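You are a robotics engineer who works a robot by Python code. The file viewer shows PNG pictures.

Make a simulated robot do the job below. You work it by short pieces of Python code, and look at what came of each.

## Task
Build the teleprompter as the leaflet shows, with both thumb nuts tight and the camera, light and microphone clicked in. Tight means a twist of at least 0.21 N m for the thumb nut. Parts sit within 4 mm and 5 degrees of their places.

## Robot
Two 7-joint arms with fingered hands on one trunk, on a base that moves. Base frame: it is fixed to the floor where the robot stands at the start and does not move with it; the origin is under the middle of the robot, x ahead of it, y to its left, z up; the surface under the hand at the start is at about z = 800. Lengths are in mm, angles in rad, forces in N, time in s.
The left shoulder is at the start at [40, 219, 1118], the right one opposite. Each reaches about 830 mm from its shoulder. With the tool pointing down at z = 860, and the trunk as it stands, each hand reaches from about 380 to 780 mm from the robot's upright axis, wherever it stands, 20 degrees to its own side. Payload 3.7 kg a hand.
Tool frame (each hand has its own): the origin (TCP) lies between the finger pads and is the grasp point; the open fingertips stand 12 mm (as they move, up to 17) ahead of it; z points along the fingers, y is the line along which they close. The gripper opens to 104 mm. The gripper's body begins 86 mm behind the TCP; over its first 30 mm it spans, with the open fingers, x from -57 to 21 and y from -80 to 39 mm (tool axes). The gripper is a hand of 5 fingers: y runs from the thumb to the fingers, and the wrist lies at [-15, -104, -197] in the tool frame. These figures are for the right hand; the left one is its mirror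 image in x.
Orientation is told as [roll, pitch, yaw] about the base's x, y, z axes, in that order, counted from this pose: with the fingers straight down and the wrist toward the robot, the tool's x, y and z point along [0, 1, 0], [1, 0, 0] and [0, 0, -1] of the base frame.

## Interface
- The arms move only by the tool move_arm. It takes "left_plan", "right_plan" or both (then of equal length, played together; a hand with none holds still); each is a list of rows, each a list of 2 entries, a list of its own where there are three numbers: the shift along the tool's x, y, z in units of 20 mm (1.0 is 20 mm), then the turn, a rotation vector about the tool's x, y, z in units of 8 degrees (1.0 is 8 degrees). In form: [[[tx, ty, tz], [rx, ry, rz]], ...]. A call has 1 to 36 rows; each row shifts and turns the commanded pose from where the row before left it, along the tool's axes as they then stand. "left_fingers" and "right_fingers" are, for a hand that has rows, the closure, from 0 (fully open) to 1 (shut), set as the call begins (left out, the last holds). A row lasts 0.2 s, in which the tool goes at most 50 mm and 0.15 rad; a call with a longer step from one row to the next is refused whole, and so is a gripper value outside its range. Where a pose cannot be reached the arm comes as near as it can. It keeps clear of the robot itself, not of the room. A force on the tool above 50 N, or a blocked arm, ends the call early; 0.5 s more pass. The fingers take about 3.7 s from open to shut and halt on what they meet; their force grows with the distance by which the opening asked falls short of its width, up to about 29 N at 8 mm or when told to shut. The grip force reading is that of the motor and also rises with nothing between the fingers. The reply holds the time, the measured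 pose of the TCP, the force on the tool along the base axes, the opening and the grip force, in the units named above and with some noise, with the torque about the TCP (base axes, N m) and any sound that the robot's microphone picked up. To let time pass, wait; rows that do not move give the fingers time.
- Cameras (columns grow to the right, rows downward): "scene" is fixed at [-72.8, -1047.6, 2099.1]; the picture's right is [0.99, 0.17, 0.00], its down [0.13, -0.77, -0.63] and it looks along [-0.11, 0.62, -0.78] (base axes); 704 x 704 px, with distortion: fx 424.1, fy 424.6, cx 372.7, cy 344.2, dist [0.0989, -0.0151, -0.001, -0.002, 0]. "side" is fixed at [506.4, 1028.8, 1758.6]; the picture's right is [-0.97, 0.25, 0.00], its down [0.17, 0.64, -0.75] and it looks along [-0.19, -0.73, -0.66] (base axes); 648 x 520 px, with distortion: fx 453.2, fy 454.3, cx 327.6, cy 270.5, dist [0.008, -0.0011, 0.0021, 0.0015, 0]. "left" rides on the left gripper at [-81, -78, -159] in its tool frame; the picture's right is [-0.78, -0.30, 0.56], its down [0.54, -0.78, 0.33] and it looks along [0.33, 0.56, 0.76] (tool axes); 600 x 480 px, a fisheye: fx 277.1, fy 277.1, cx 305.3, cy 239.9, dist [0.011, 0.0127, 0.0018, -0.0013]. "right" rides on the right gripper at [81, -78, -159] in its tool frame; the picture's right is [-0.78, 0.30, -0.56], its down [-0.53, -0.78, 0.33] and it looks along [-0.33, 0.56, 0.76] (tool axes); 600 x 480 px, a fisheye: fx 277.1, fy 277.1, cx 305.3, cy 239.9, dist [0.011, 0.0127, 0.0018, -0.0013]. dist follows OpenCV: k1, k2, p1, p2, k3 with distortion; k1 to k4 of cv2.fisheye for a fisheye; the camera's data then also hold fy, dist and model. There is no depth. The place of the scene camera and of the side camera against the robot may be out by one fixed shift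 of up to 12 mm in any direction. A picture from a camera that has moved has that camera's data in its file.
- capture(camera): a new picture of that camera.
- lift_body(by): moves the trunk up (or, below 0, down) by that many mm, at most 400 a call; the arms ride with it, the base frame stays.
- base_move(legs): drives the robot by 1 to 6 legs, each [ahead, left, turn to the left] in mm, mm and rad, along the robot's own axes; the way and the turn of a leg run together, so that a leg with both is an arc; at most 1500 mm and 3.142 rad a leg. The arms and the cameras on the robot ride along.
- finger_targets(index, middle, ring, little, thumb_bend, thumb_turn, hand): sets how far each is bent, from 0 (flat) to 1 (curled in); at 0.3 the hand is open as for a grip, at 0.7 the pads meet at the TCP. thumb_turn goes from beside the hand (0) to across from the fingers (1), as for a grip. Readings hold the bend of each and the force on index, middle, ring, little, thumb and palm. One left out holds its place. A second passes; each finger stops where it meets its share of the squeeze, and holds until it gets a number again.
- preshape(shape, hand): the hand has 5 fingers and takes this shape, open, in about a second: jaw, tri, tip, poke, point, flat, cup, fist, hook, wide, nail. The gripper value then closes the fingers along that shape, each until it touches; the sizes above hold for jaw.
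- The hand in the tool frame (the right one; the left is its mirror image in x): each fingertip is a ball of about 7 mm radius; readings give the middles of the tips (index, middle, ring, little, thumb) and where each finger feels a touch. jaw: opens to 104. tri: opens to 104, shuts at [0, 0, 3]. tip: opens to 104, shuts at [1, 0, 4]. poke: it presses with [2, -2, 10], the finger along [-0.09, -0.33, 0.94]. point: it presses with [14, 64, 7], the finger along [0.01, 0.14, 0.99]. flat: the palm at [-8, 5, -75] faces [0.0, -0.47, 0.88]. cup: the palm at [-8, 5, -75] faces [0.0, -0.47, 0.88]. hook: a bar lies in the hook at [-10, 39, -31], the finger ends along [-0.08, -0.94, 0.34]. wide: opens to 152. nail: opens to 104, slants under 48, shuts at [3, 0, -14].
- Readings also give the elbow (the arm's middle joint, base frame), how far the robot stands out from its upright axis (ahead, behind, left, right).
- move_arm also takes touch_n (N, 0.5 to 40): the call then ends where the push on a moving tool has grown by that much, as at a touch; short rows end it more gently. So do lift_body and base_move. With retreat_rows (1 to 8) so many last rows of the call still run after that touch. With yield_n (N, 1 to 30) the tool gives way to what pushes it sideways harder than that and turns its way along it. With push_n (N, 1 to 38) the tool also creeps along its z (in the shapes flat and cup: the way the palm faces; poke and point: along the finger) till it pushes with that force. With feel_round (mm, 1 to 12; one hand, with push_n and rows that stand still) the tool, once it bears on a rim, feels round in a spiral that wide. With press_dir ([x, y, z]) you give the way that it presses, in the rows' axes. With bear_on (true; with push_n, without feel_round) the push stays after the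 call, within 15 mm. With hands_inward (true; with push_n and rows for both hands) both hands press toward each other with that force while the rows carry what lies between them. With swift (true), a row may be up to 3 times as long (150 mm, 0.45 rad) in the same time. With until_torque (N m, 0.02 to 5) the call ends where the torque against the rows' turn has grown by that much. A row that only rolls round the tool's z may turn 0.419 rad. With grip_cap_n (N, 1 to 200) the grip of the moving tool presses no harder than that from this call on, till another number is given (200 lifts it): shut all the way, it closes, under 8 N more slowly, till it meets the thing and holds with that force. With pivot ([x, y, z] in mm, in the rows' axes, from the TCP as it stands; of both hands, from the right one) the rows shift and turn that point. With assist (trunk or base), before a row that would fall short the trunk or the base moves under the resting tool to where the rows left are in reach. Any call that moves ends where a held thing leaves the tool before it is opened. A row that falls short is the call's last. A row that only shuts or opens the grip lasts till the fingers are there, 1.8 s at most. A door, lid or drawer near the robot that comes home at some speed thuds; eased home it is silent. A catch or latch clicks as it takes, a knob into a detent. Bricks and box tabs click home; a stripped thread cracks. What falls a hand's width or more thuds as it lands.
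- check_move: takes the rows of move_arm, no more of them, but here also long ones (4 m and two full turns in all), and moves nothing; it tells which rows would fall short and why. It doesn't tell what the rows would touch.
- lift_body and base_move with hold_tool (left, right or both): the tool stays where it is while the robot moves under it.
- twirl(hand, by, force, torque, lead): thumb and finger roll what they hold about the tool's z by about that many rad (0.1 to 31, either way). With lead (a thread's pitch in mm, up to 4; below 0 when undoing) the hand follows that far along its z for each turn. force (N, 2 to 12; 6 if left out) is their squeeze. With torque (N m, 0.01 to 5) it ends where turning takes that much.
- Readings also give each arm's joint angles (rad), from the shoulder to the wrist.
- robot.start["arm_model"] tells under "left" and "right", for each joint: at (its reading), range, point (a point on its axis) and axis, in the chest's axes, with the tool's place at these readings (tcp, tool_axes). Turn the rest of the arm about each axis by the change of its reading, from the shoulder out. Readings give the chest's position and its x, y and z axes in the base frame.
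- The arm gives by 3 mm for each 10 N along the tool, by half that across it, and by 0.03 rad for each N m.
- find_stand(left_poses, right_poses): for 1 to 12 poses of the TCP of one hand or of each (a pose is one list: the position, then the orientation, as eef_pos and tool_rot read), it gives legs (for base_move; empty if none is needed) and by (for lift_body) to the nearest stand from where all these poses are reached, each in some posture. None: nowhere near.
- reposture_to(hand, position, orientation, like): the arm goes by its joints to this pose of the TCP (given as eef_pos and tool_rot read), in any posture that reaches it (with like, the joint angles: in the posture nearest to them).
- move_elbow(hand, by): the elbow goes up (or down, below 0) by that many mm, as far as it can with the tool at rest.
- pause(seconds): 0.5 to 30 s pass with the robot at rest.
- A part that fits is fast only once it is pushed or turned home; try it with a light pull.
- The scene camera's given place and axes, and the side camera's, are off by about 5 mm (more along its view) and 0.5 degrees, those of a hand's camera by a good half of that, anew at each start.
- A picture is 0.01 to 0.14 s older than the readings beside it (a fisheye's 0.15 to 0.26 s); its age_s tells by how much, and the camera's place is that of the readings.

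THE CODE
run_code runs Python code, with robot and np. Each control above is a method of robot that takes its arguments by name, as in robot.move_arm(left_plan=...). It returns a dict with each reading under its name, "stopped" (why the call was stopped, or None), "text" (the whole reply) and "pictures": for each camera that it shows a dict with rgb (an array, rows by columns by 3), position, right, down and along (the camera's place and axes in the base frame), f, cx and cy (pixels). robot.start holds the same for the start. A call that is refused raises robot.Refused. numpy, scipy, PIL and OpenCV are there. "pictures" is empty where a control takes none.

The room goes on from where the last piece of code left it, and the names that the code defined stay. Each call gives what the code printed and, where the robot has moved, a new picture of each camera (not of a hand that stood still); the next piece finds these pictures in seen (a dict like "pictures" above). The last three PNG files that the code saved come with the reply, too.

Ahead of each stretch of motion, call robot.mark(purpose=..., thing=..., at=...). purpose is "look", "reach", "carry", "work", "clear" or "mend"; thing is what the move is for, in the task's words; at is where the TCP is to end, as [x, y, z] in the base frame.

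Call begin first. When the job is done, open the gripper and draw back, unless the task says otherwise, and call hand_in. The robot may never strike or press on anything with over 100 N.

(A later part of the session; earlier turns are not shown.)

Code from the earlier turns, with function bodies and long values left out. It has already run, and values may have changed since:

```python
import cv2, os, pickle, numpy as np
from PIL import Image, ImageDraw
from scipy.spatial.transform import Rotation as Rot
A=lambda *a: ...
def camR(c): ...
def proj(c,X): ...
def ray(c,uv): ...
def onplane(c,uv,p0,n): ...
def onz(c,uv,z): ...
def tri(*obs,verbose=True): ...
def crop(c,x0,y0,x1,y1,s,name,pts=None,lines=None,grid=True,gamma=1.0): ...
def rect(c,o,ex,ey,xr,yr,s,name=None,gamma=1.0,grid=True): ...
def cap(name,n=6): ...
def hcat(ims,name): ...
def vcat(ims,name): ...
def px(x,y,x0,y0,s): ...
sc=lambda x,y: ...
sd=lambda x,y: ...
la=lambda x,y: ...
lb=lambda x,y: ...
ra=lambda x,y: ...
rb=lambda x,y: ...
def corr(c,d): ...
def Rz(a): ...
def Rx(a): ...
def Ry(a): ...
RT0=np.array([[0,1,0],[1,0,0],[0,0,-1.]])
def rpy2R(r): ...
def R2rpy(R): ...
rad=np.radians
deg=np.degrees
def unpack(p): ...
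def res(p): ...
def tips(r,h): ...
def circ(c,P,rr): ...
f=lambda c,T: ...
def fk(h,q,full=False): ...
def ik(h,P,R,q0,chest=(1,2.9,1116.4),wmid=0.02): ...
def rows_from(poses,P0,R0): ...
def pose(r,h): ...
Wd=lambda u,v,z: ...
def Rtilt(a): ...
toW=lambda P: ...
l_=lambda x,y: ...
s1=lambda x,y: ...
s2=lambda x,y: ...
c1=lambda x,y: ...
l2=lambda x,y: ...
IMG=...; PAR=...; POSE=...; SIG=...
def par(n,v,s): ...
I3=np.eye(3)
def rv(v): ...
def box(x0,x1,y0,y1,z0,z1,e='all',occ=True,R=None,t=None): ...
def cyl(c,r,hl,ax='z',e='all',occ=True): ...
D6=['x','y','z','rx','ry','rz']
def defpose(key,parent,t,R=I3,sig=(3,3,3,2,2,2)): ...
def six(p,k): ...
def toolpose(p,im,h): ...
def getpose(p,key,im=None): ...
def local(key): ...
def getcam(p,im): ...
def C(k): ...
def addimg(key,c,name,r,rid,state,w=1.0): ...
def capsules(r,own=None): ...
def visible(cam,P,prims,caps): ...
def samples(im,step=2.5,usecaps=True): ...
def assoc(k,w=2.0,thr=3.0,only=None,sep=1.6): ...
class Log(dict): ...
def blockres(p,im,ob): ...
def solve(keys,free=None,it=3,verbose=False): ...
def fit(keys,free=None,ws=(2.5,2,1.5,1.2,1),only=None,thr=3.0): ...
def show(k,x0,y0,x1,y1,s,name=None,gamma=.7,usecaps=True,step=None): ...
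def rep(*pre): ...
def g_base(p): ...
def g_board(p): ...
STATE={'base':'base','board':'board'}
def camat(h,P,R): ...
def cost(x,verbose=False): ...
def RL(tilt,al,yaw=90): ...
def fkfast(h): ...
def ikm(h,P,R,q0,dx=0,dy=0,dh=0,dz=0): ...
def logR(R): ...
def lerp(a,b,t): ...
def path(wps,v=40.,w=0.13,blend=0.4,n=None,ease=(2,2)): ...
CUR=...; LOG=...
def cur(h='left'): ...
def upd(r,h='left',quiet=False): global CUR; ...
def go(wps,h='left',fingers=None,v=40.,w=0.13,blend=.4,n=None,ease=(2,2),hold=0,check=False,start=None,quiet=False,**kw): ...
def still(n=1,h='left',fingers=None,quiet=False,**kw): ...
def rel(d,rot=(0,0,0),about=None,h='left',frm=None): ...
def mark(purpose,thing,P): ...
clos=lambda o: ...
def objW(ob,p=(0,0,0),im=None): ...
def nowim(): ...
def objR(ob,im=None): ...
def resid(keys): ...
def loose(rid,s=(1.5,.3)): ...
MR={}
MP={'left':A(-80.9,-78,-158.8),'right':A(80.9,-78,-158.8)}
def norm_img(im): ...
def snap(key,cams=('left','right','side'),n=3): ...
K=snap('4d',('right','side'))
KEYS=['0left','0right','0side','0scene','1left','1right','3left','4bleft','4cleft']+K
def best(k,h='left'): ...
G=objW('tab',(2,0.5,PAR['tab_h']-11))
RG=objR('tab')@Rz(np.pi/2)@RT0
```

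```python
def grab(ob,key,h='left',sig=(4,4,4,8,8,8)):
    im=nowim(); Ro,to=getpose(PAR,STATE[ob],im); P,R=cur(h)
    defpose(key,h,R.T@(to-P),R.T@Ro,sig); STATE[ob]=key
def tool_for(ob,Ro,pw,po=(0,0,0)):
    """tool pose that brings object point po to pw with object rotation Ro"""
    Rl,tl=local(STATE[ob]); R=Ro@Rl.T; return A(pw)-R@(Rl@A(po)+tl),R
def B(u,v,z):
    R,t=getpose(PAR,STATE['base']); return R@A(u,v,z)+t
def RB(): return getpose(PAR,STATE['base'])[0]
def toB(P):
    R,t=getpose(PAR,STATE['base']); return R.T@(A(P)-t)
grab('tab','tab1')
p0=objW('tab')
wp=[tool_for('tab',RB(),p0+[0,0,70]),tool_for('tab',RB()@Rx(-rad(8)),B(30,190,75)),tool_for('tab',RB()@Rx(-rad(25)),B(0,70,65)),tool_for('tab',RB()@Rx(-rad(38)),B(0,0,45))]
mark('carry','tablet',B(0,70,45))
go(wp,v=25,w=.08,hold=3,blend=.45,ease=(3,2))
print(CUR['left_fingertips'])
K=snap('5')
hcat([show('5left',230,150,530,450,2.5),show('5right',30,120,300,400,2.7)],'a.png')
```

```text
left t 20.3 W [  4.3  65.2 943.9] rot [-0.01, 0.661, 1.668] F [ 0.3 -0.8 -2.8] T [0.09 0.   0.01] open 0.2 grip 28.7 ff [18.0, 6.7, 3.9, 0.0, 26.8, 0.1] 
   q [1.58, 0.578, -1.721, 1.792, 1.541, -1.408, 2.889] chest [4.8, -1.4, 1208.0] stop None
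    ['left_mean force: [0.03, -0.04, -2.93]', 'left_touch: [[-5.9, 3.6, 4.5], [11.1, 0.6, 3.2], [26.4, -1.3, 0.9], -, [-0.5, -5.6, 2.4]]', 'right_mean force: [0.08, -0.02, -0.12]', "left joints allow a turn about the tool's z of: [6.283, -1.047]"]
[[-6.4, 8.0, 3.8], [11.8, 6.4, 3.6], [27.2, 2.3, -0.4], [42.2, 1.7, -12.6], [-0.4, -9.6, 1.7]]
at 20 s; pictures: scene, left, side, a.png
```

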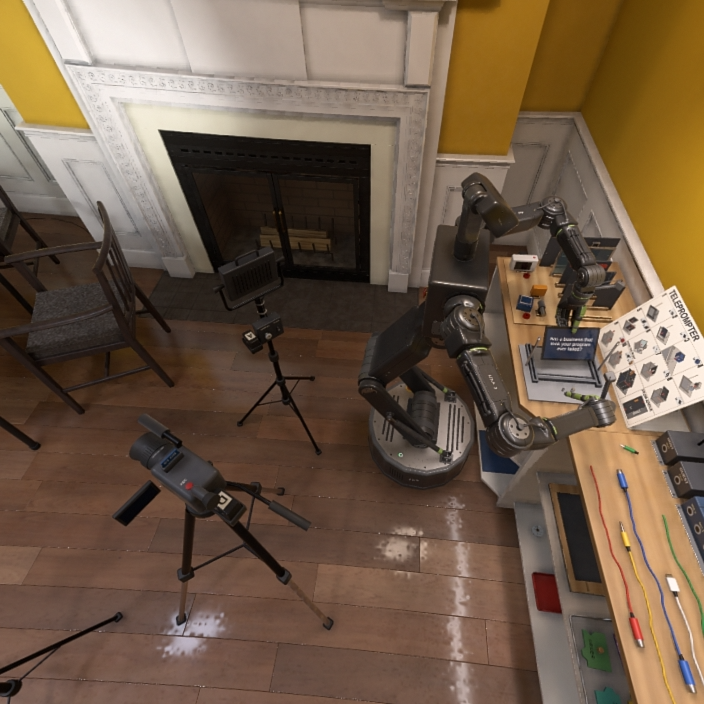

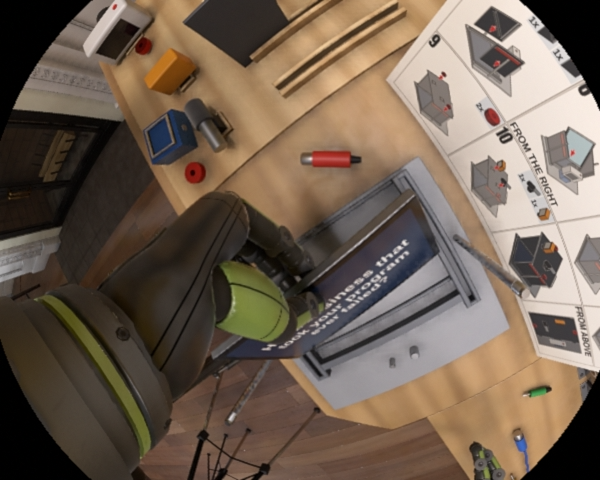

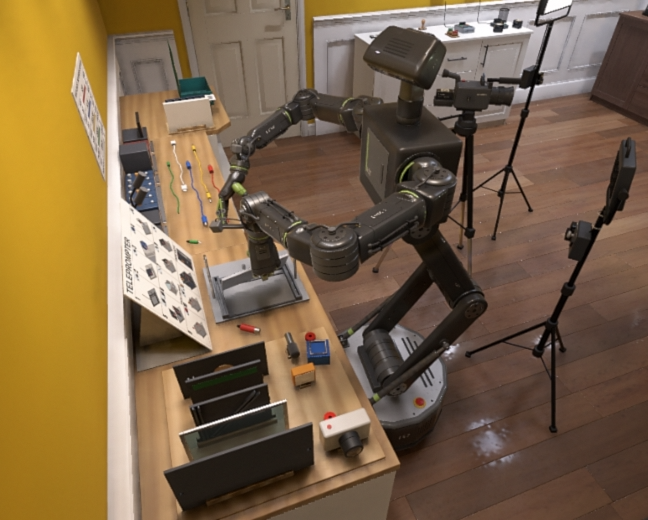

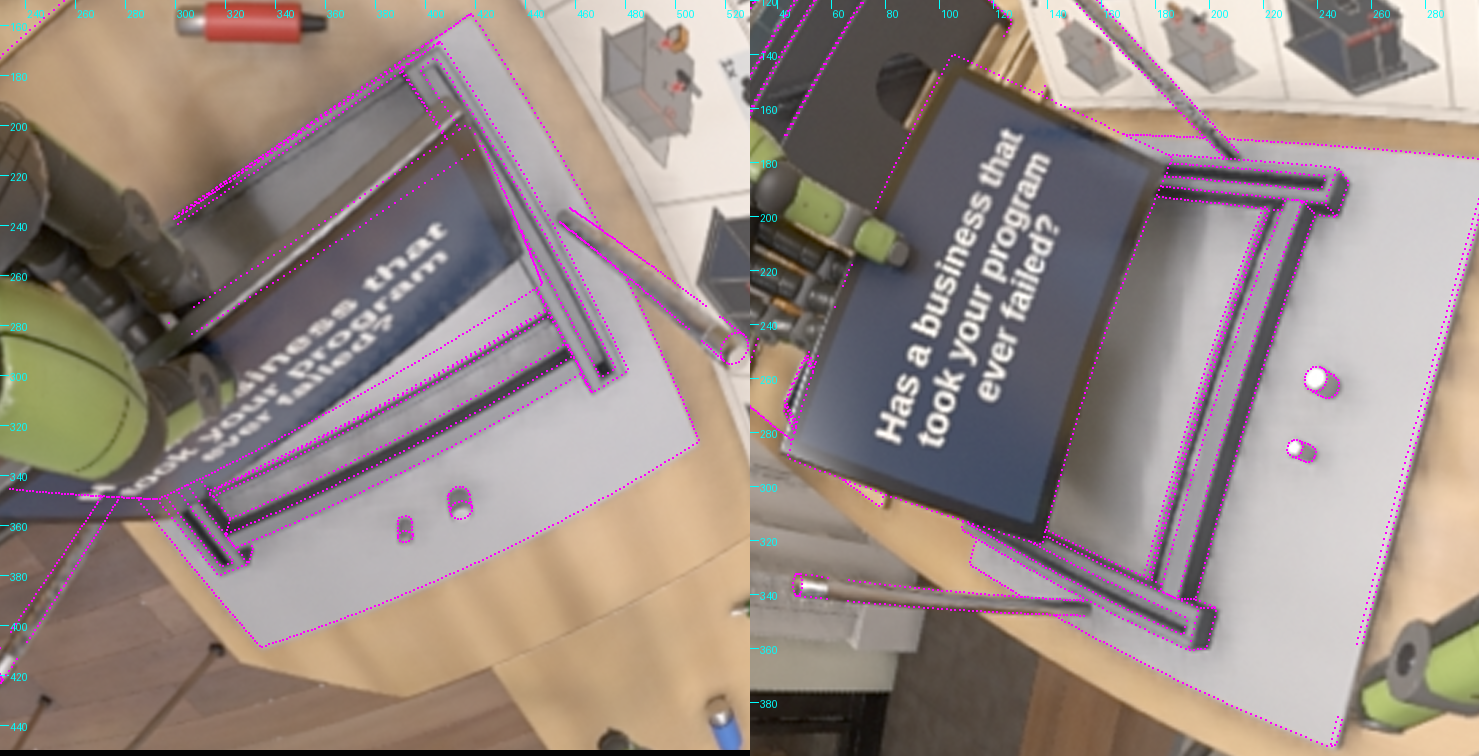

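```python
def seed(ob,pts):
    key=STATE[ob]; ks=set()
    for k,X,uv in pts: IMG[k]['pts'].append((key,A(X),A(uv),1.0)); IMG[k]['obs']={}; ks.add(k)
    for i in range(4): o=solve(list(ks),free=lambda k:k.startswith(key+'.'))
    print('seed',o)
    for k in ks: IMG[k]['pts']=[]
def where(ob,im=None,R0=I3,p=(0,0,0)):
    im=IMG[im] if isinstance(im,str) else im
    print(ob,'at B',toB(objW(ob,p,im)).round(2),'rot',deg(logR(RB().T@objR(ob,im)@R0.T)).round(2))
w,h,t=PAR['tab_w']/2,PAR['tab_h'],PAR['tab_t']/2
rr=lambda x,y:px(x-750,y,30,120,2.7); ll=lambda x,y:px(x,y,230,150,2.5)
seed('tab',[('5right',(w,-t,h),rr(958,58)),('5right',(w,-t,0),rr(1172,161)),('5right',(-w,-t,0),rr(1044,545)),('5right',(-w,-t,h),rr(781,451)),('5left',(w,-t,h),ll(462,113)),('5left',(w,-t,0),ll(523,258))])
KEYS+=K; fit(KEYS); resid(K); rep('cam_l','cam_r','n5','tab','base','B_')
where('tab','5left')
hcat([show('5left',230,150,530,450,2.5),show('5right',30,120,300,400,2.7)],'a.png')
# cross-sections of the lips
def prof(k,p0,d,rng,al,alr):
    c=C(k); s=np.arange(*rng,.1); X=A(p0)+s[None,:,None]*A(d)+np.linspace(*alr,60)[:,None,None]*A(al); q=proj(c,X).astype(np.float32)
    return s,cv2.remap(np.asarray(c['rgb'],np.float32),q[...,0],q[...,1],cv2.INTER_CUBIC).mean((0,2))
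def plot(curves,name,W=1400,H=420):
    im=Image.new('RGB',(W,H),'white'); d=ImageDraw.Draw(im); x0,x1=curves[0][1][0],curves[0][1][-1]
    for x in range(int(np.ceil(x0)),int(x1)+1):
        X=(x-x0)/(x1-x0)*W; d.line([(X,0),(X,H)],fill=(225,225,225)); d.text((X,0),str(x),fill='black')
    for i,(lab,s,y) in enumerate(curves):
        col=['red','green','blue','black','orange','purple'][i%6]; d.line(list(zip((s-x0)/(x1-x0)*W,H-y/255*H)),fill=col); d.text((10,20+12*i),lab,fill=col)
    if name: im.save(name)
    return im
Rb=RB(); ims=[]
for rng,alr in(((-48,-22),(20,80)),((84,110),(20,80))):
    ims.append(plot([(k+str(toB(C(k)['position']).round()),*prof(k,B(0,0,0),Rb[:,1],rng,Rb[:,0],alr)) for k in('0right','0left','4dright','5left','3left')],None))
ims.append(plot([(k,*prof(k,B(0,0,0),-Rb[:,0],(92,126),Rb[:,1],(0,70))) for k in('0right','0left','4dright','1right')],None))
vcat(ims,'b.png')
```

```text
seed (12, 0.748330853019129, 0.016976005879988276)
fit (18900, 0.14653695584809548, 0.27041676784117996)
5left base 1128 0.14, board 138 0.26, tab 275 0.17, back 65 0.10, ris 111 0.25, nut1 47 0.12, nut2 49 0.20, li 82 0.23, mic 73 0.18, kam 96 0.42
5right base 920 0.18, board 49 0.09, tab 171 0.20, back 23 0.05, green 5 0.05, red 1 0.05, glass 5 0.18, lid 51 0.17, ris 2 0.20, kam 23 0.19
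5side base 279 0.19, board 176 0.12, tab 43 0.07, back 44 0.08, green 67 0.07, red 79 0.05, glass 112 0.12, lid 166 0.08, ris 49 0.12, nut1 22 0.13, nut2 19 0.14, li 39 0.17, mic 20 0.20, kam 133 0.19
cam_left.x 2.29(0.43), cam_left.y 0.04(0.36), cam_left.z -1.55(0.56), cam_left.rx 0.05(0.07), cam_left.ry 0.18(0.06), cam_left.rz -0.22(0.05)
cam_right.x 0.95(0.57), cam_right.y 1.82(0.50), cam_right.z 11.27(0.67), cam_right.rx -0.18(0.08), cam_right.ry 0.23(0.08), cam_right.rz -0.30(0.06)
n5l.x 0.17(0.26), n5l.y 0.43(0.34), n5l.z 0.07(0.26), n5l.rx -0.04(0.03), n5l.ry -0.02(0.04), n5l.rz 0.04(0.03), n5r.x -0.13(0.26), n5r.y 0.15(0.27), n5r.z 0.21(0.27), n5r.rx 0.01(0.03), n5r.ry 0.00(0.04), n5r.rz 0.01(0.03)
tab_w 195.33(0.21), tab_h 123.20(0.21), tab_t 6.77(0.08), tab0.x -1.36(0.37), tab0.y -1.48(0.29), tab0.rx 0.04(0.07), tab0.rz -0.02(0.04), tab1.x -0.79(0.35), tab1.y 1.84(0.34), tab1.z -0.70(0.53), tab1.rx -2.08(0.09), tab1.ry 0.31(0.11), tab1.rz -7.68(0.08)
base.x 1.22(0.37), base.y -2.06(0.38), base.z -1.24(0.49), base.rz -0.08(0.05)
B_U 139.26(0.14), B_v0 -148.42(0.22), B_v1 98.92(0.18), B_t 6.54(0.69), B_ri 98.62(0.10), B_si 105.19(0.12), B_so 113.25(0.13), B_ro 118.57(0.12), B_rh 14.65(0.13), B_r0 -77.76(0.14), B_r1 95.76(0.16), B_s0 -73.03(0.20), B_s1 91.53(0.20), B_f0 94.10(0.28), B_lh 3.10(0.86), B_l1 -33.40(0.53), B_lw 2.33(0.27), B_b1 -54.97(0.13), B_b0 -65.13(0.13), B_bh 14.76(0.14), B_pv -102.14(0.16), B_pB 14.97(0.11), B_pS -17.09(0.12), B_rB 5.81(0.08), B_rS 3.92(0.09), B_ph 12.68(0.26), B_ru 127.37(0.13), B_rr 3.86(0.04), B_rt 161.83(0.21), B_rr2 3.94(0.04)
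tab at B [ 3.29  0.91 44.82] rot [-36.03   2.41   8.11]
at 20 s; pictures: a.png, b.png
```

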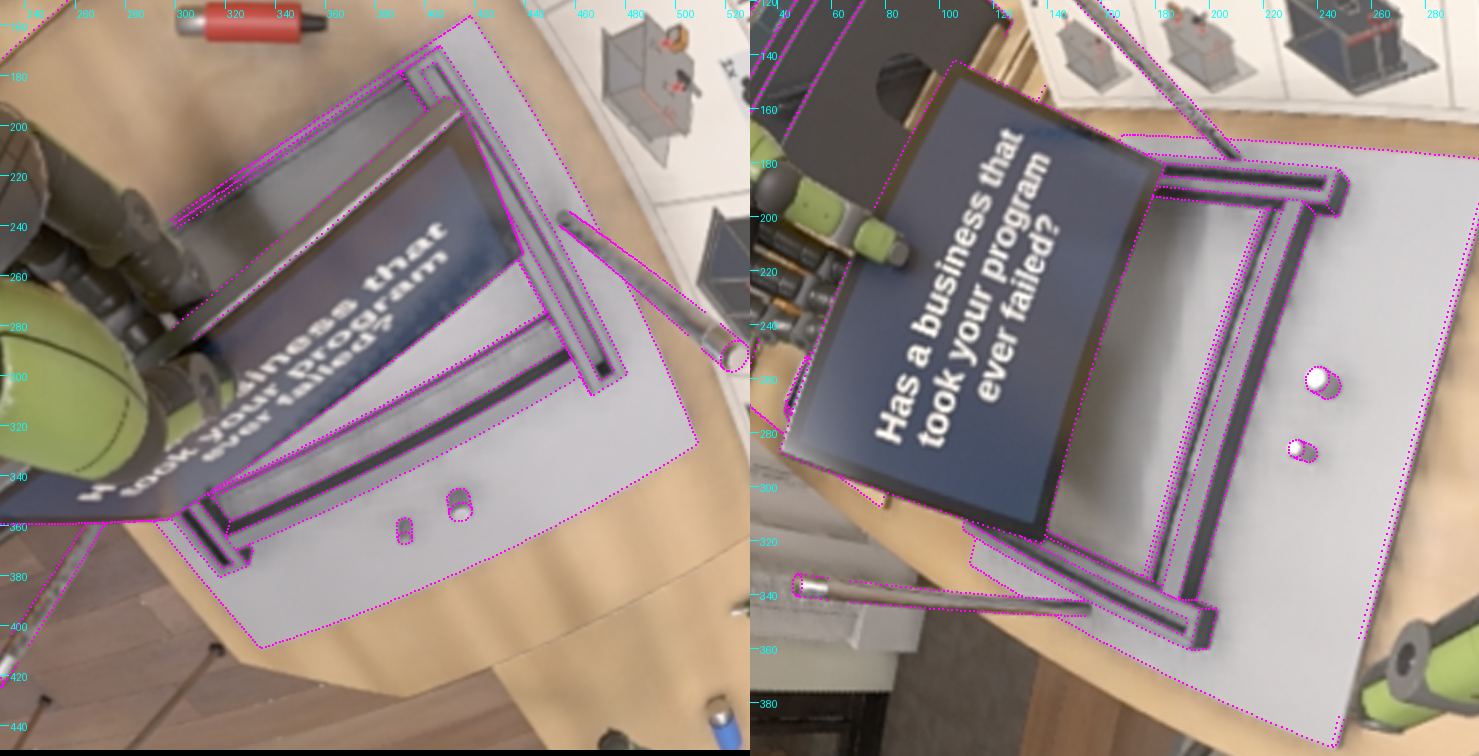

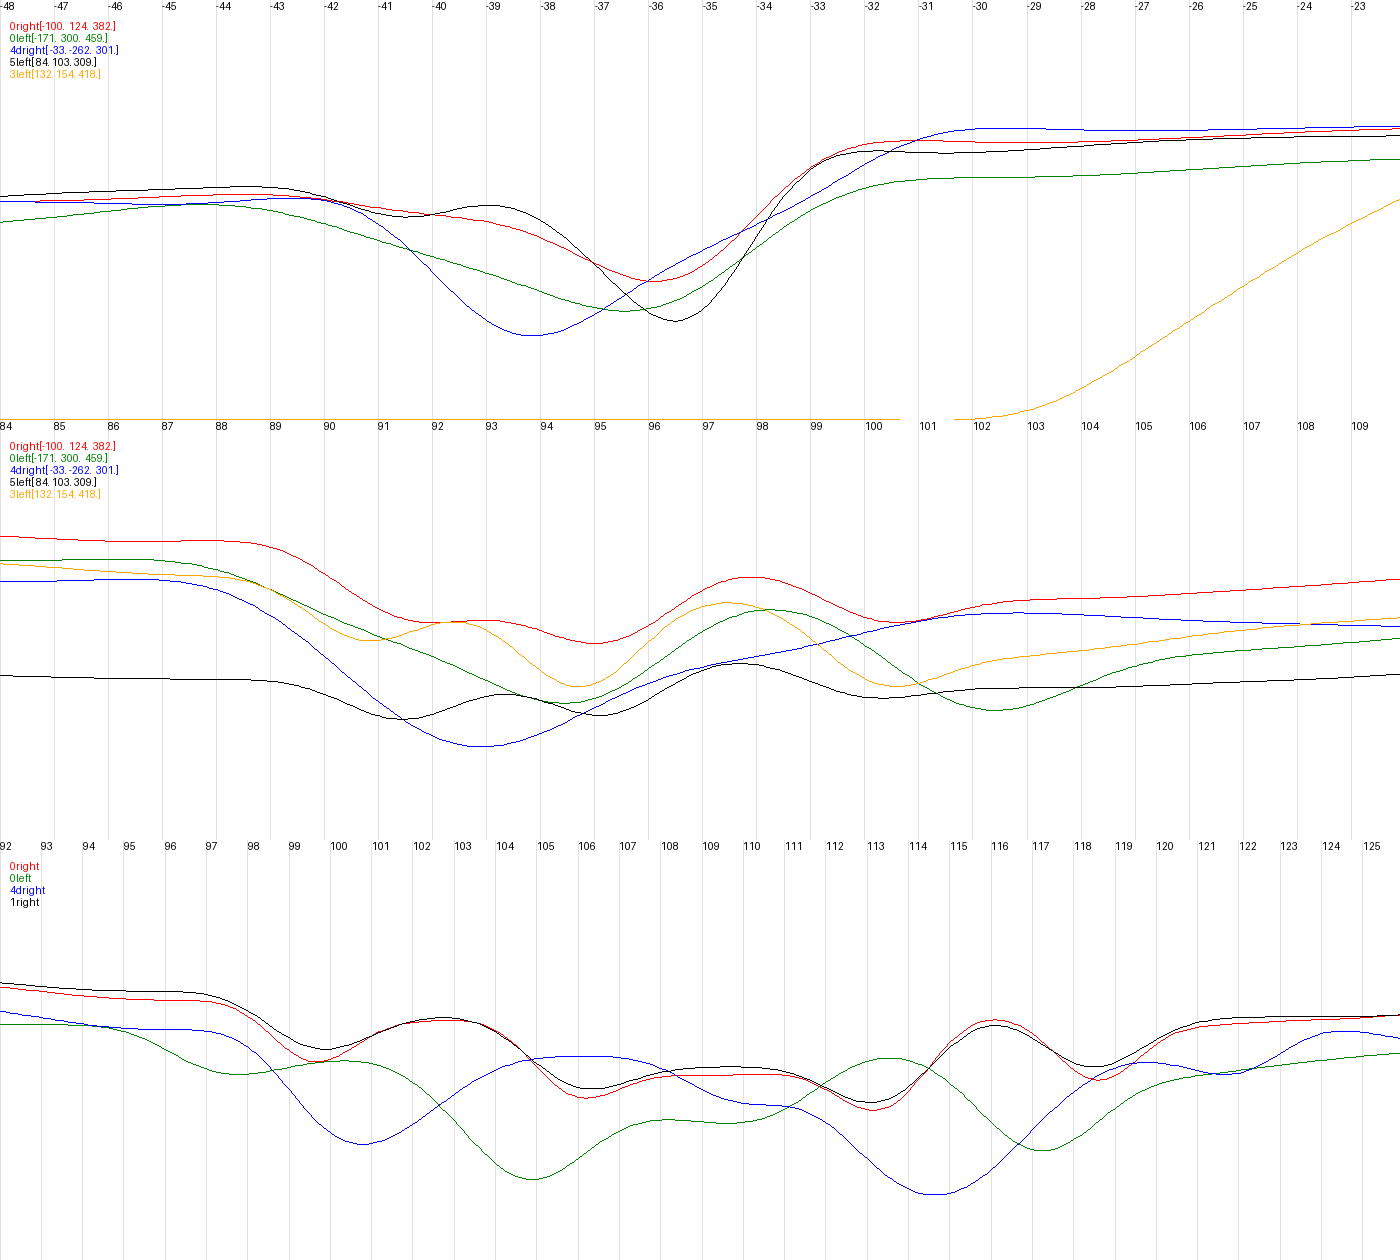

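```python
for n_,v_,s_ in[('f0',91.2,.3),('lh',4,.3),('l1',-34.5,.3),('lw',4.6,.3)]: par('B_'+n_,v_,s_)
E=(0,PAR['tab_t']/2,0)
tg=tool_for('tab',RB()@Rx(-rad(50)),B(0,-24,19),E)
go([tg],start=best('5left'),v=14,w=.06,hold=3)
K=snap('6')
def regrab(ob,key,sig=(1.5,1.5,1.5,3,3,3)):
    old=STATE[ob]; R,t=local(old); defpose(key,POSE[old][0],t,R,sig); STATE[ob]=key
def setstate(K):
    for k in K: IMG[k]['state']=dict(STATE)
def quick(K,*pre,**kw):
    rid=IMG[K[0]]['rid']['left']; pre=tuple(p+'.' for p in pre)+('n'+rid+'l.','n'+rid+'r.')
    fit(K,free=lambda k:k.startswith(pre),**kw); resid(K); rep(*pre)
regrab('tab','tab2'); setstate(K); quick(K,'tab2')
where('tab','6left',Rx(-rad(50)),E)
hcat([show('6left',230,150,530,450,2.5),show('6right',30,120,300,400,2.7)],'a.png')
```

```text
left t 22.6 W [  2.   58.1 901.7] rot [-0.185, 0.895, 1.432] F [ 0.2 -0.1 -2.7] T [ 0.11 -0.    0.02] open 0.2 grip 29.1 ff [17.2, 7.0, 4.7, 0.3, 26.9, 0.0] 
   q [1.414, 0.719, -1.71, 1.868, 1.372, -1.093, 2.74] chest [4.7, -1.2, 1208.0] stop None
    ['left_mean force: [0.28, 0.3, -2.58]', 'left_touch: [[-5.8, 2.3, 3.7], [10.1, 0.7, 4.0], [27.5, -0.6, 0.9], -, [0.3, -5.7, 1.6]]', 'right_mean force: [-0.03, -0.09, 0.12]', "left joints allow a turn about the tool's z of: [6.283, -1.571]"]
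fit (3181, 0.21368219921095255, 0.43421612254266023)
6left base 1064 0.18, board 148 0.31, tab 159 0.31, back 48 0.32, ris 142 0.24, nut1 54 0.10, li 102 0.26, mic 90 0.23
6right base 976 0.20, board 65 0.09, tab 160 0.40, back 24 0.05, green 5 0.05, red 1 0.18, glass 5 0.16, lid 34 0.16, ris 24 0.24, nut1 30 0.26, kam 20 0.19
6side base 281 0.18, board 174 0.11, tab 30 0.51, back 44 0.07, green 68 0.08, red 80 0.05, glass 112 0.11, lid 169 0.08, ris 49 0.11, nut1 22 0.13, nut2 19 0.14, li 38 0.16, mic 20 0.19, kam 131 0.16
tab2.x 0.33(0.17), tab2.y 2.11(0.38), tab2.z -0.07(0.17), tab2.rx -1.92(0.22), tab2.ry 0.41(0.11), tab2.rz 0.82(0.12)
n6l.x -0.30(0.04), n6l.y 0.30(0.06), n6l.z -0.12(0.06), n6l.rx 0.01(0.02), n6l.ry -0.03(0.02), n6l.rz 0.00(0.01)
n6r.x -0.11(0.10), n6r.y 0.02(0.09), n6r.z 0.33(0.16), n6r.rx -0.01(0.02), n6r.ry -0.01(0.03), n6r.rz -0.00(0.02)
tab at B [  0.23 -21.39  17.53] rot [ 1.84 -0.62 -0.67]
at 23 s; pictures: scene, left, side, a.png
```

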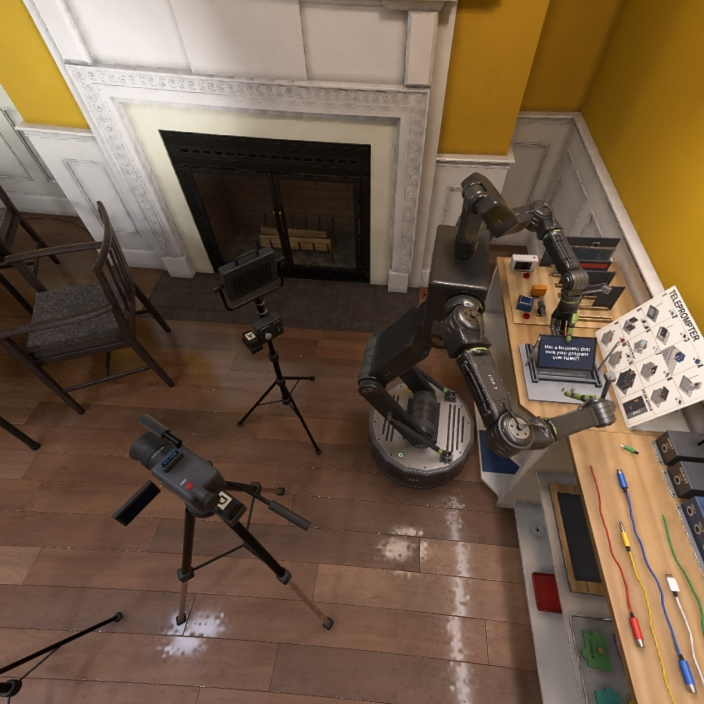

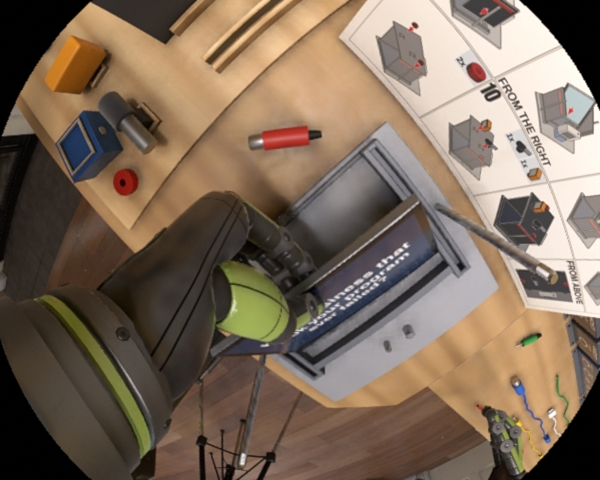

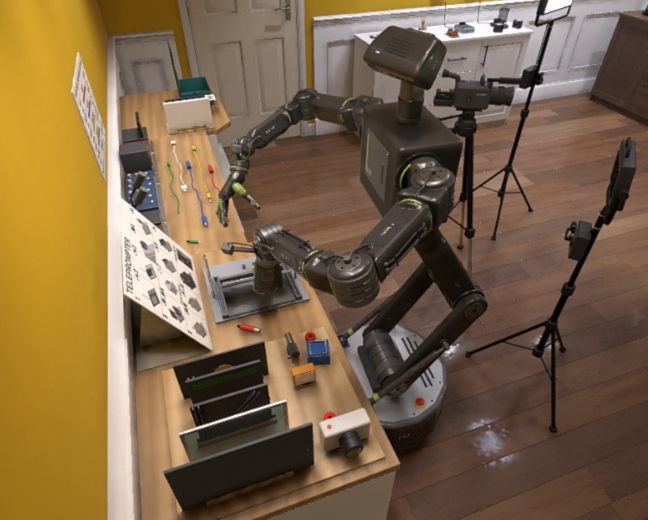

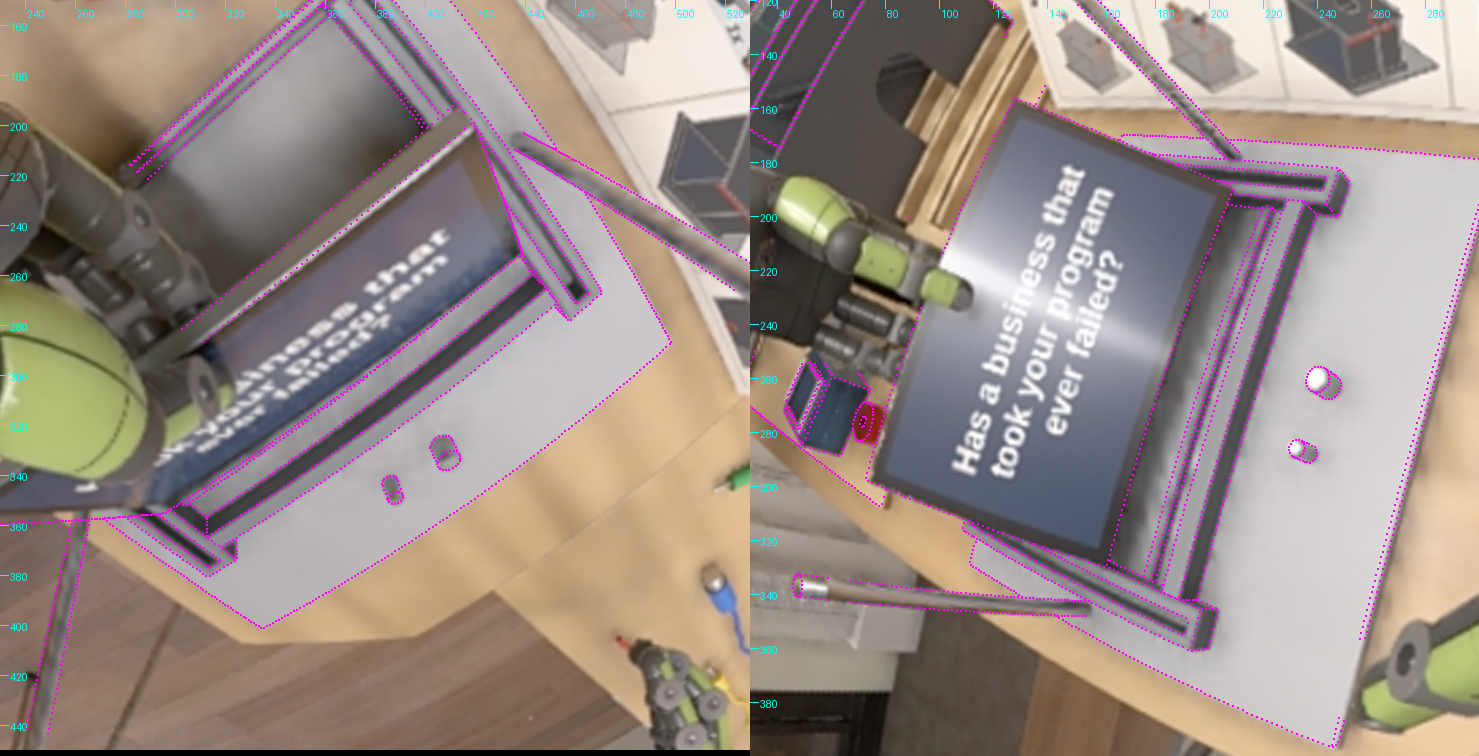

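```python
seed('tab',[('6right',(w,-t,h),rr(1016,99)),('6right',(w,-t,0),rr(1233,190)),('6right',(-w,-t,0),rr(1108,565)),('6right',(-w,-t,h),rr(869,482)),('6left',(w,-t,h),ll(476,126)),('6left',(w,t,h),ll(459,105)),('6left',(w,-t,0),ll(521,252)),('6left',(-w,-t,0),ll(163,508))])
quick(K,'tab2',ws=(3,2.5,2,1.5,1.2,1,1))
where('tab','6left',Rx(-rad(50)),E)
hcat([show('6left',230,170,470,390,3.2),show('6right',60,140,260,360,3.5)],'a.png')
```

```text
seed (16, 0.44097843065785874, 9.102125496534291e-08)
fit (3307, 0.2071584176146967, 0.021947421709891547)
6left base 1110 0.19, board 148 0.31, tab 231 0.24, back 47 0.33, ris 143 0.25, nut1 54 0.10, li 102 0.28, mic 91 0.23
6right base 979 0.20, board 64 0.09, tab 164 0.31, back 23 0.05, green 5 0.05, red 1 0.12, glass 5 0.16, lid 34 0.16, ris 24 0.23, nut1 29 0.32, kam 20 0.17
6side base 276 0.18, board 174 0.11, tab 33 0.14, back 44 0.07, green 68 0.08, red 80 0.05, glass 112 0.11, lid 169 0.08, ris 49 0.11, nut1 22 0.13, nut2 19 0.14, li 38 0.16, mic 20 0.19, kam 131 0.16
tab2.x 0.70(0.15), tab2.y 4.55(0.17), tab2.z -0.27(0.15), tab2.rx -2.71(0.10), tab2.ry 0.54(0.10), tab2.rz 2.20(0.07)
n6l.x -0.31(0.04), n6l.y 0.30(0.06), n6l.z -0.12(0.06), n6l.rx 0.01(0.02), n6l.ry -0.03(0.02), n6l.rz 0.00(0.01)
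n6r.x -0.07(0.10), n6r.y 0.05(0.09), n6r.z 0.29(0.16), n6r.rx -0.01(0.02), n6r.ry -0.01(0.03), n6r.rz -0.00(0.02)
tab at B [  0.28 -19.68  15.75] rot [ 2.64 -1.69 -1.53]
at 23 s; pictures: a.png
```

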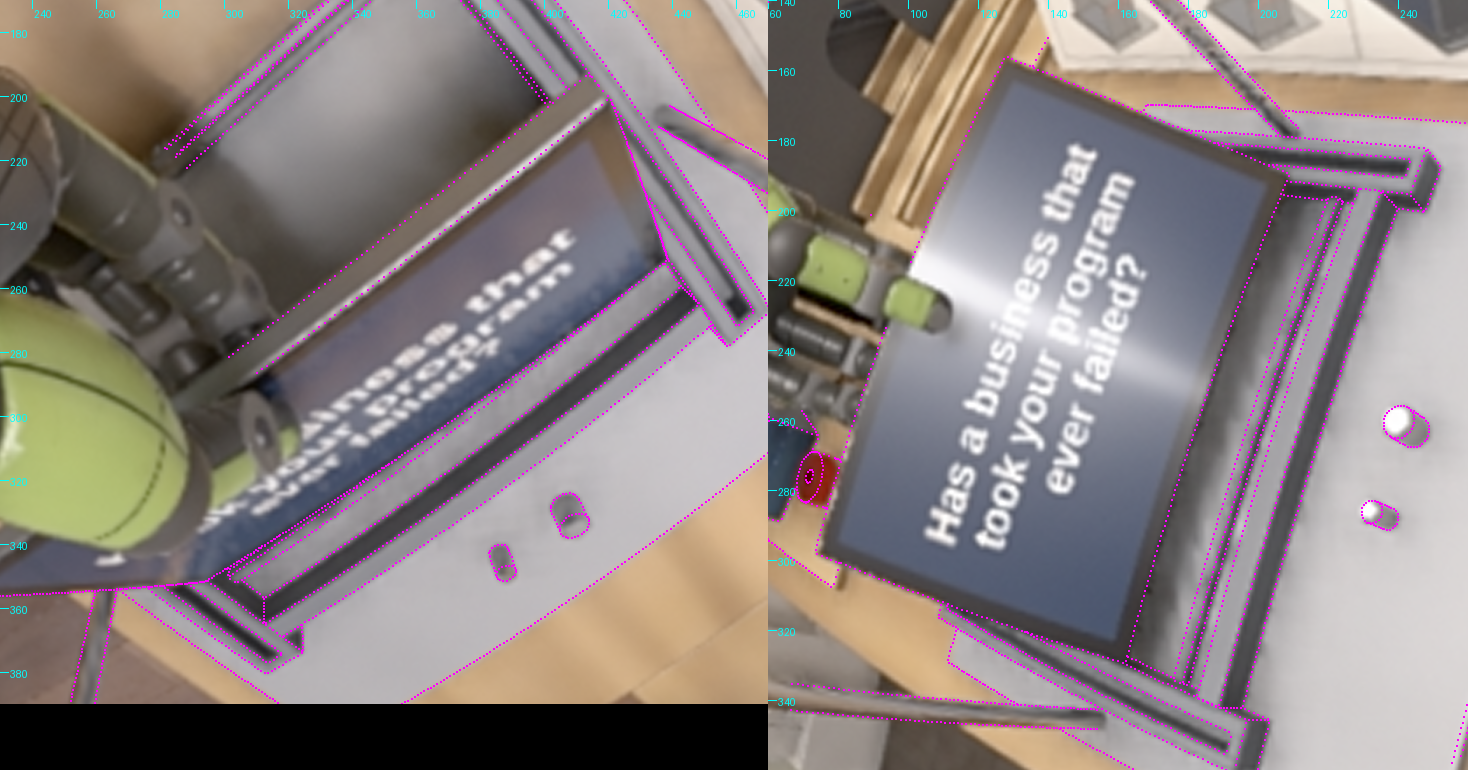

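```python
KEYS+=K; fit(KEYS,ws=(2.5,2,1.5,1,1)); rep('cam_l','cam_r','base','n6'); where('tab','6left',Rx(-rad(50)),E)
t1=tool_for('tab',RB()@Rx(-rad(50)),B(0,-24,3),E); t2=tool_for('tab',RB()@Rx(-rad(52)),B(0,-26,-1),E); t3=tool_for('tab',RB()@Rx(-rad(53)),B(0,-31,-1.5),E)
go([t1,t2,t3],start=best('6left'),v=4,w=.02,touch_n=4,hold=3)
K=snap('7'); regrab('tab','tab3'); setstate(K); quick(K,'tab3',ws=(5,4,3,2.5,2,1.5,1.2,1,1))
where('tab','7left',Rx(-rad(53)),E)
hcat([show('7left',230,170,470,390,3.2),show('7right',60,140,260,360,3.5)],'a.png')
```

```text
fit (24240, 0.15571256660677116, 0.3638292177970988)
cam_left.x 2.02(0.36), cam_left.y 0.19(0.32), cam_left.z -2.07(0.44), cam_left.rx 0.06(0.06), cam_left.ry 0.16(0.06), cam_left.rz -0.23(0.04)
cam_right.x 1.19(0.50), cam_right.y 1.82(0.45), cam_right.z 10.80(0.56), cam_right.rx -0.19(0.07), cam_right.ry 0.22(0.07), cam_right.rz -0.31(0.05)
base.x 1.19(0.34), base.y -2.23(0.32), base.z -1.13(0.39), base.rz -0.05(0.04)
n6l.x -0.21(0.21), n6l.y 0.07(0.28), n6l.z -0.19(0.24), n6l.rx 0.02(0.03), n6l.ry -0.01(0.03), n6l.rz -0.00(0.03), n6r.x -0.04(0.22), n6r.y 0.01(0.23), n6r.z 0.18(0.24), n6r.rx 0.00(0.03), n6r.ry -0.00(0.03), n6r.rz -0.00(0.03)
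tab at B [  0.25 -19.58  15.89] rot [ 2.65 -1.69 -1.56]
left t 25.2 W [  3.4  56.  876.9] rot [-0.169, 0.997, 1.47] F [ 0.7  1.7 -1.2] T [ 0.07 -0.05 -0.05] open 0.1 grip 29.2 ff [17.3, 6.6, 4.9, 0.3, 27.2, 0.0] 
   q [1.318, 0.742, -1.696, 1.822, 1.381, -0.97, 2.691] chest [3.7, -1.1, 1207.4] stop None
    ['left_mean force: [0.12, 1.87, -1.19]', 'left_touch: [[-5.8, 2.7, 3.6], [11.3, 1.2, 3.8], [27.7, -0.8, 0.6], [41.5, -2.6, -12.4], [1.0, -6.5, 2.9]]', 'right_mean force: [0.0, 0.08, -0.17]', "left joints allow a turn about the tool's z of: [6.283, -1.571]"]
fit (3352, 0.1889833780176492, 0.011653244402149477)
7left base 1135 0.16, board 121 0.34, tab 267 0.19, back 22 0.10, ris 205 0.24, nut1 74 0.15, li 21 0.20, mic 102 0.25
7right base 1000 0.19, board 94 0.16, tab 171 0.34, back 24 0.04, green 6 0.05, red 1 0.38, glass 5 0.23, lid 17 0.11, ris 21 0.19, nut1 26 0.32, kam 20 0.17
7side base 218 0.16, board 177 0.12, tab 20 0.22, back 44 0.09, green 69 0.07, red 79 0.06, glass 112 0.11, lid 167 0.08, ris 49 0.09, nut1 24 0.12, nut2 19 0.13, li 39 0.14, mic 19 0.17, kam 132 0.17
tab3.x 0.17(0.20), tab3.y -1.39(0.27), tab3.z 0.43(0.18), tab3.rx 0.85(0.14), tab3.ry -0.27(0.11), tab3.rz 0.08(0.08)
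n7l.x -0.59(0.04), n7l.y -0.43(0.05), n7l.z 0.19(0.05), n7l.rx 0.02(0.02), n7l.ry -0.05(0.02), n7l.rz -0.00(0.01)
n7r.x 0.35(0.10), n7r.y -0.00(0.09), n7r.z 0.51(0.16), n7r.rx 0.02(0.02), n7r.ry -0.02(0.03), n7r.rz -0.01(0.02)
tab at B [ -0.56 -31.61  -0.1 ] rot [-0.91 -0.1  -0.01]
at 25 s; pictures: scene, left, side, a.png
```

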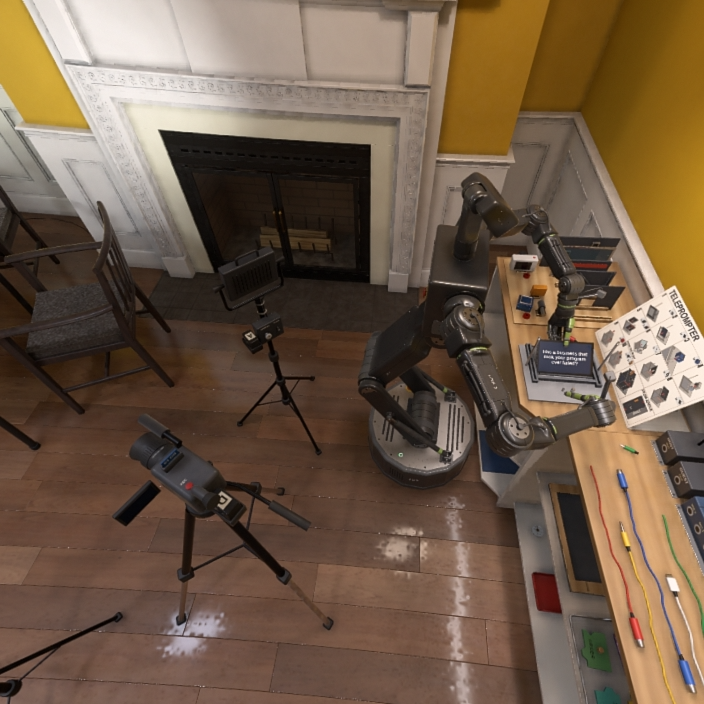

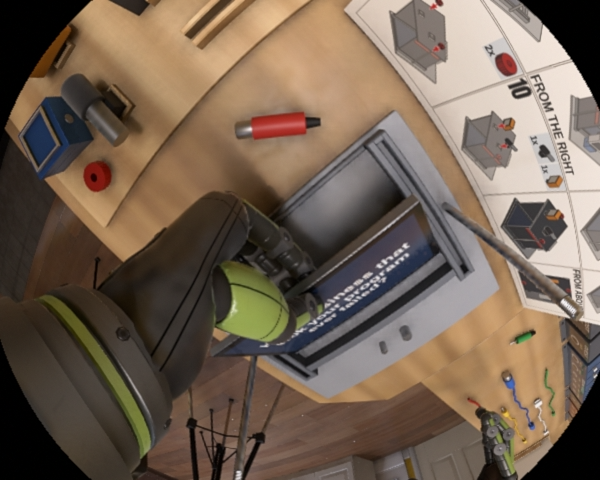

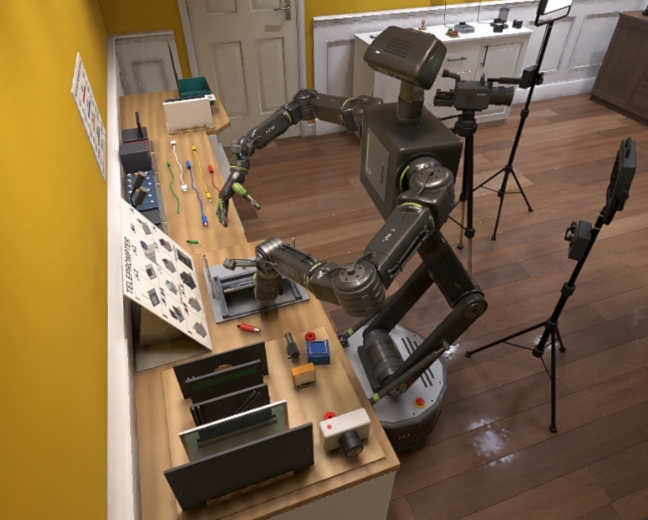

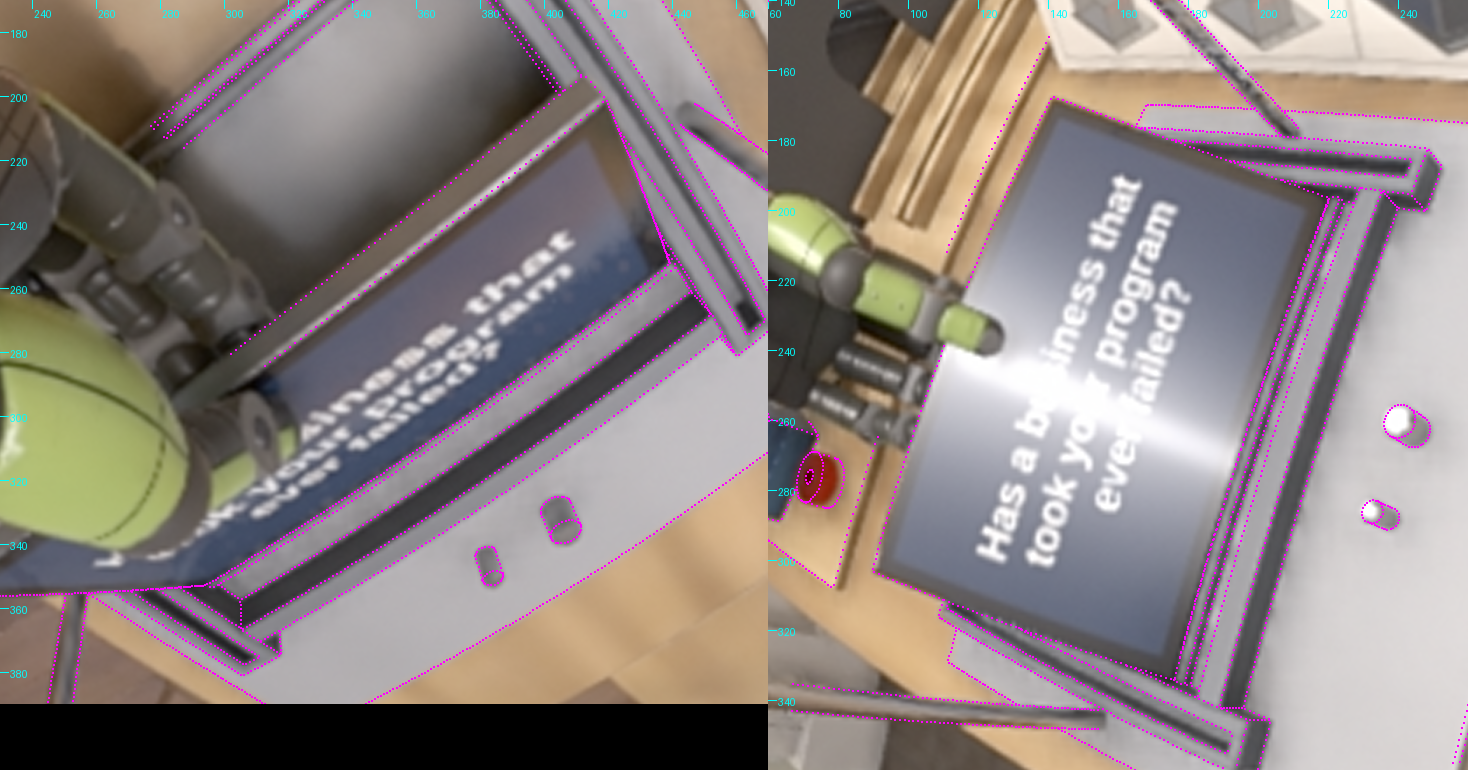

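```python
KEYS+=K
P0,R0=best('7left'); tp0=A(11.2,6.5,3.6); tp1=A(10.6,58.5,4.3)
a=toB(P0+R0@tp0); print(a); c=A(0,-32.5,0)
r0=np.hypot(*(a-c)[1:]); th0=np.arctan2((a-c)[2],(a-c)[1]); b=A(a[0],80.5,13); r1=np.hypot(*(b-c)[1:]); th1=np.arctan2((b-c)[2],(b-c)[1]); print(r0,deg(th0),r1,deg(th1))
R1=RB()@Rx(-rad(47))@Rz(rad(89))@RT0
ps=[]
for i in range(1,20):
    s=i/19; sf=min(1,i*.2/3.7); R=lerp((P0,R0),(P0,R1),s)[1]; r=r0+(r1-r0)*s; th=th0+(th1-th0)*s
    ps.append((B(a[0],c[1]+r*np.cos(th),r*np.sin(th))-R@(tp0+sf*(tp1-tp0)),R))
rows=rows_from(ps,P0,R0); print(toB(ps[-1][0]))
R2=RB()@Rx(-rad(38))@Rz(rad(88))@RT0
chk=robot.check_move(left_plan=rows+rows_from([(B(a[0],104,12.5)-R2@tp1,R2)],*ps[-1]))['text']; print(chk)
if chk.startswith('every'):
    mark('carry','tablet',ps[-1][0])
    upd(robot.move_arm(left_plan=rows+[[[0,0,0],[0,0,0]]]*2,left_fingers=0.0,touch_n=10))
    K=snap('8'); crop(IMG['8right'],60,140,260,360,4,'a.png',gamma=.7); print([toB(p).round(1) for p in tips(CUR,'left')])
```

```text
[-9.958 58.165 57.536]
107.38016020115926 32.39942051853146 113.7453295744489 6.562698508937467
[-0.38  43.628 58.846]
every row is in reach
left fingertips at the last pose, as now bent (base frame): [[462.0, 68.0, 855.0], [445.0, 66.0, 855.0], [430.0, 65.0, 859.0], [414.0, 71.0, 871.0], [458.0, 56.0, 867.0]]
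left t 29.9 W [  1.6  41.7 867.5] rot [-0.015, 0.814, 1.648] F [-0.6  3.3  0.1] T [ 0.06 -0.04  0.04] open 101.0 grip 0.0 ff [3.2, 0.0, 0.1, 0.1, 0.0, 0.0] 
   q [1.391, 0.579, -1.747, 1.737, 1.412, -1.162, 2.84] chest [3.6, -1.2, 1207.6] stop None
    ['left_mean force: [-0.49, 3.0, -0.5]', 'left_touch: [[-7.1, 41.9, -16.4], -, -, -, -]', 'right_mean force: [0.19, -0.05, -0.24]', "left joints allow a turn about the tool's z of: [2.094, -1.396]"]
[array([ 6.9, 75. , 16.3]), array([-9. , 82.9, 10.1]), array([-25.8,  84.5,  13.8]), array([-41.5,  98. ,  27.9]), array([-0. ,  1.2, 99. ])]
at 30 s; pictures: scene, left, side, a.png
```

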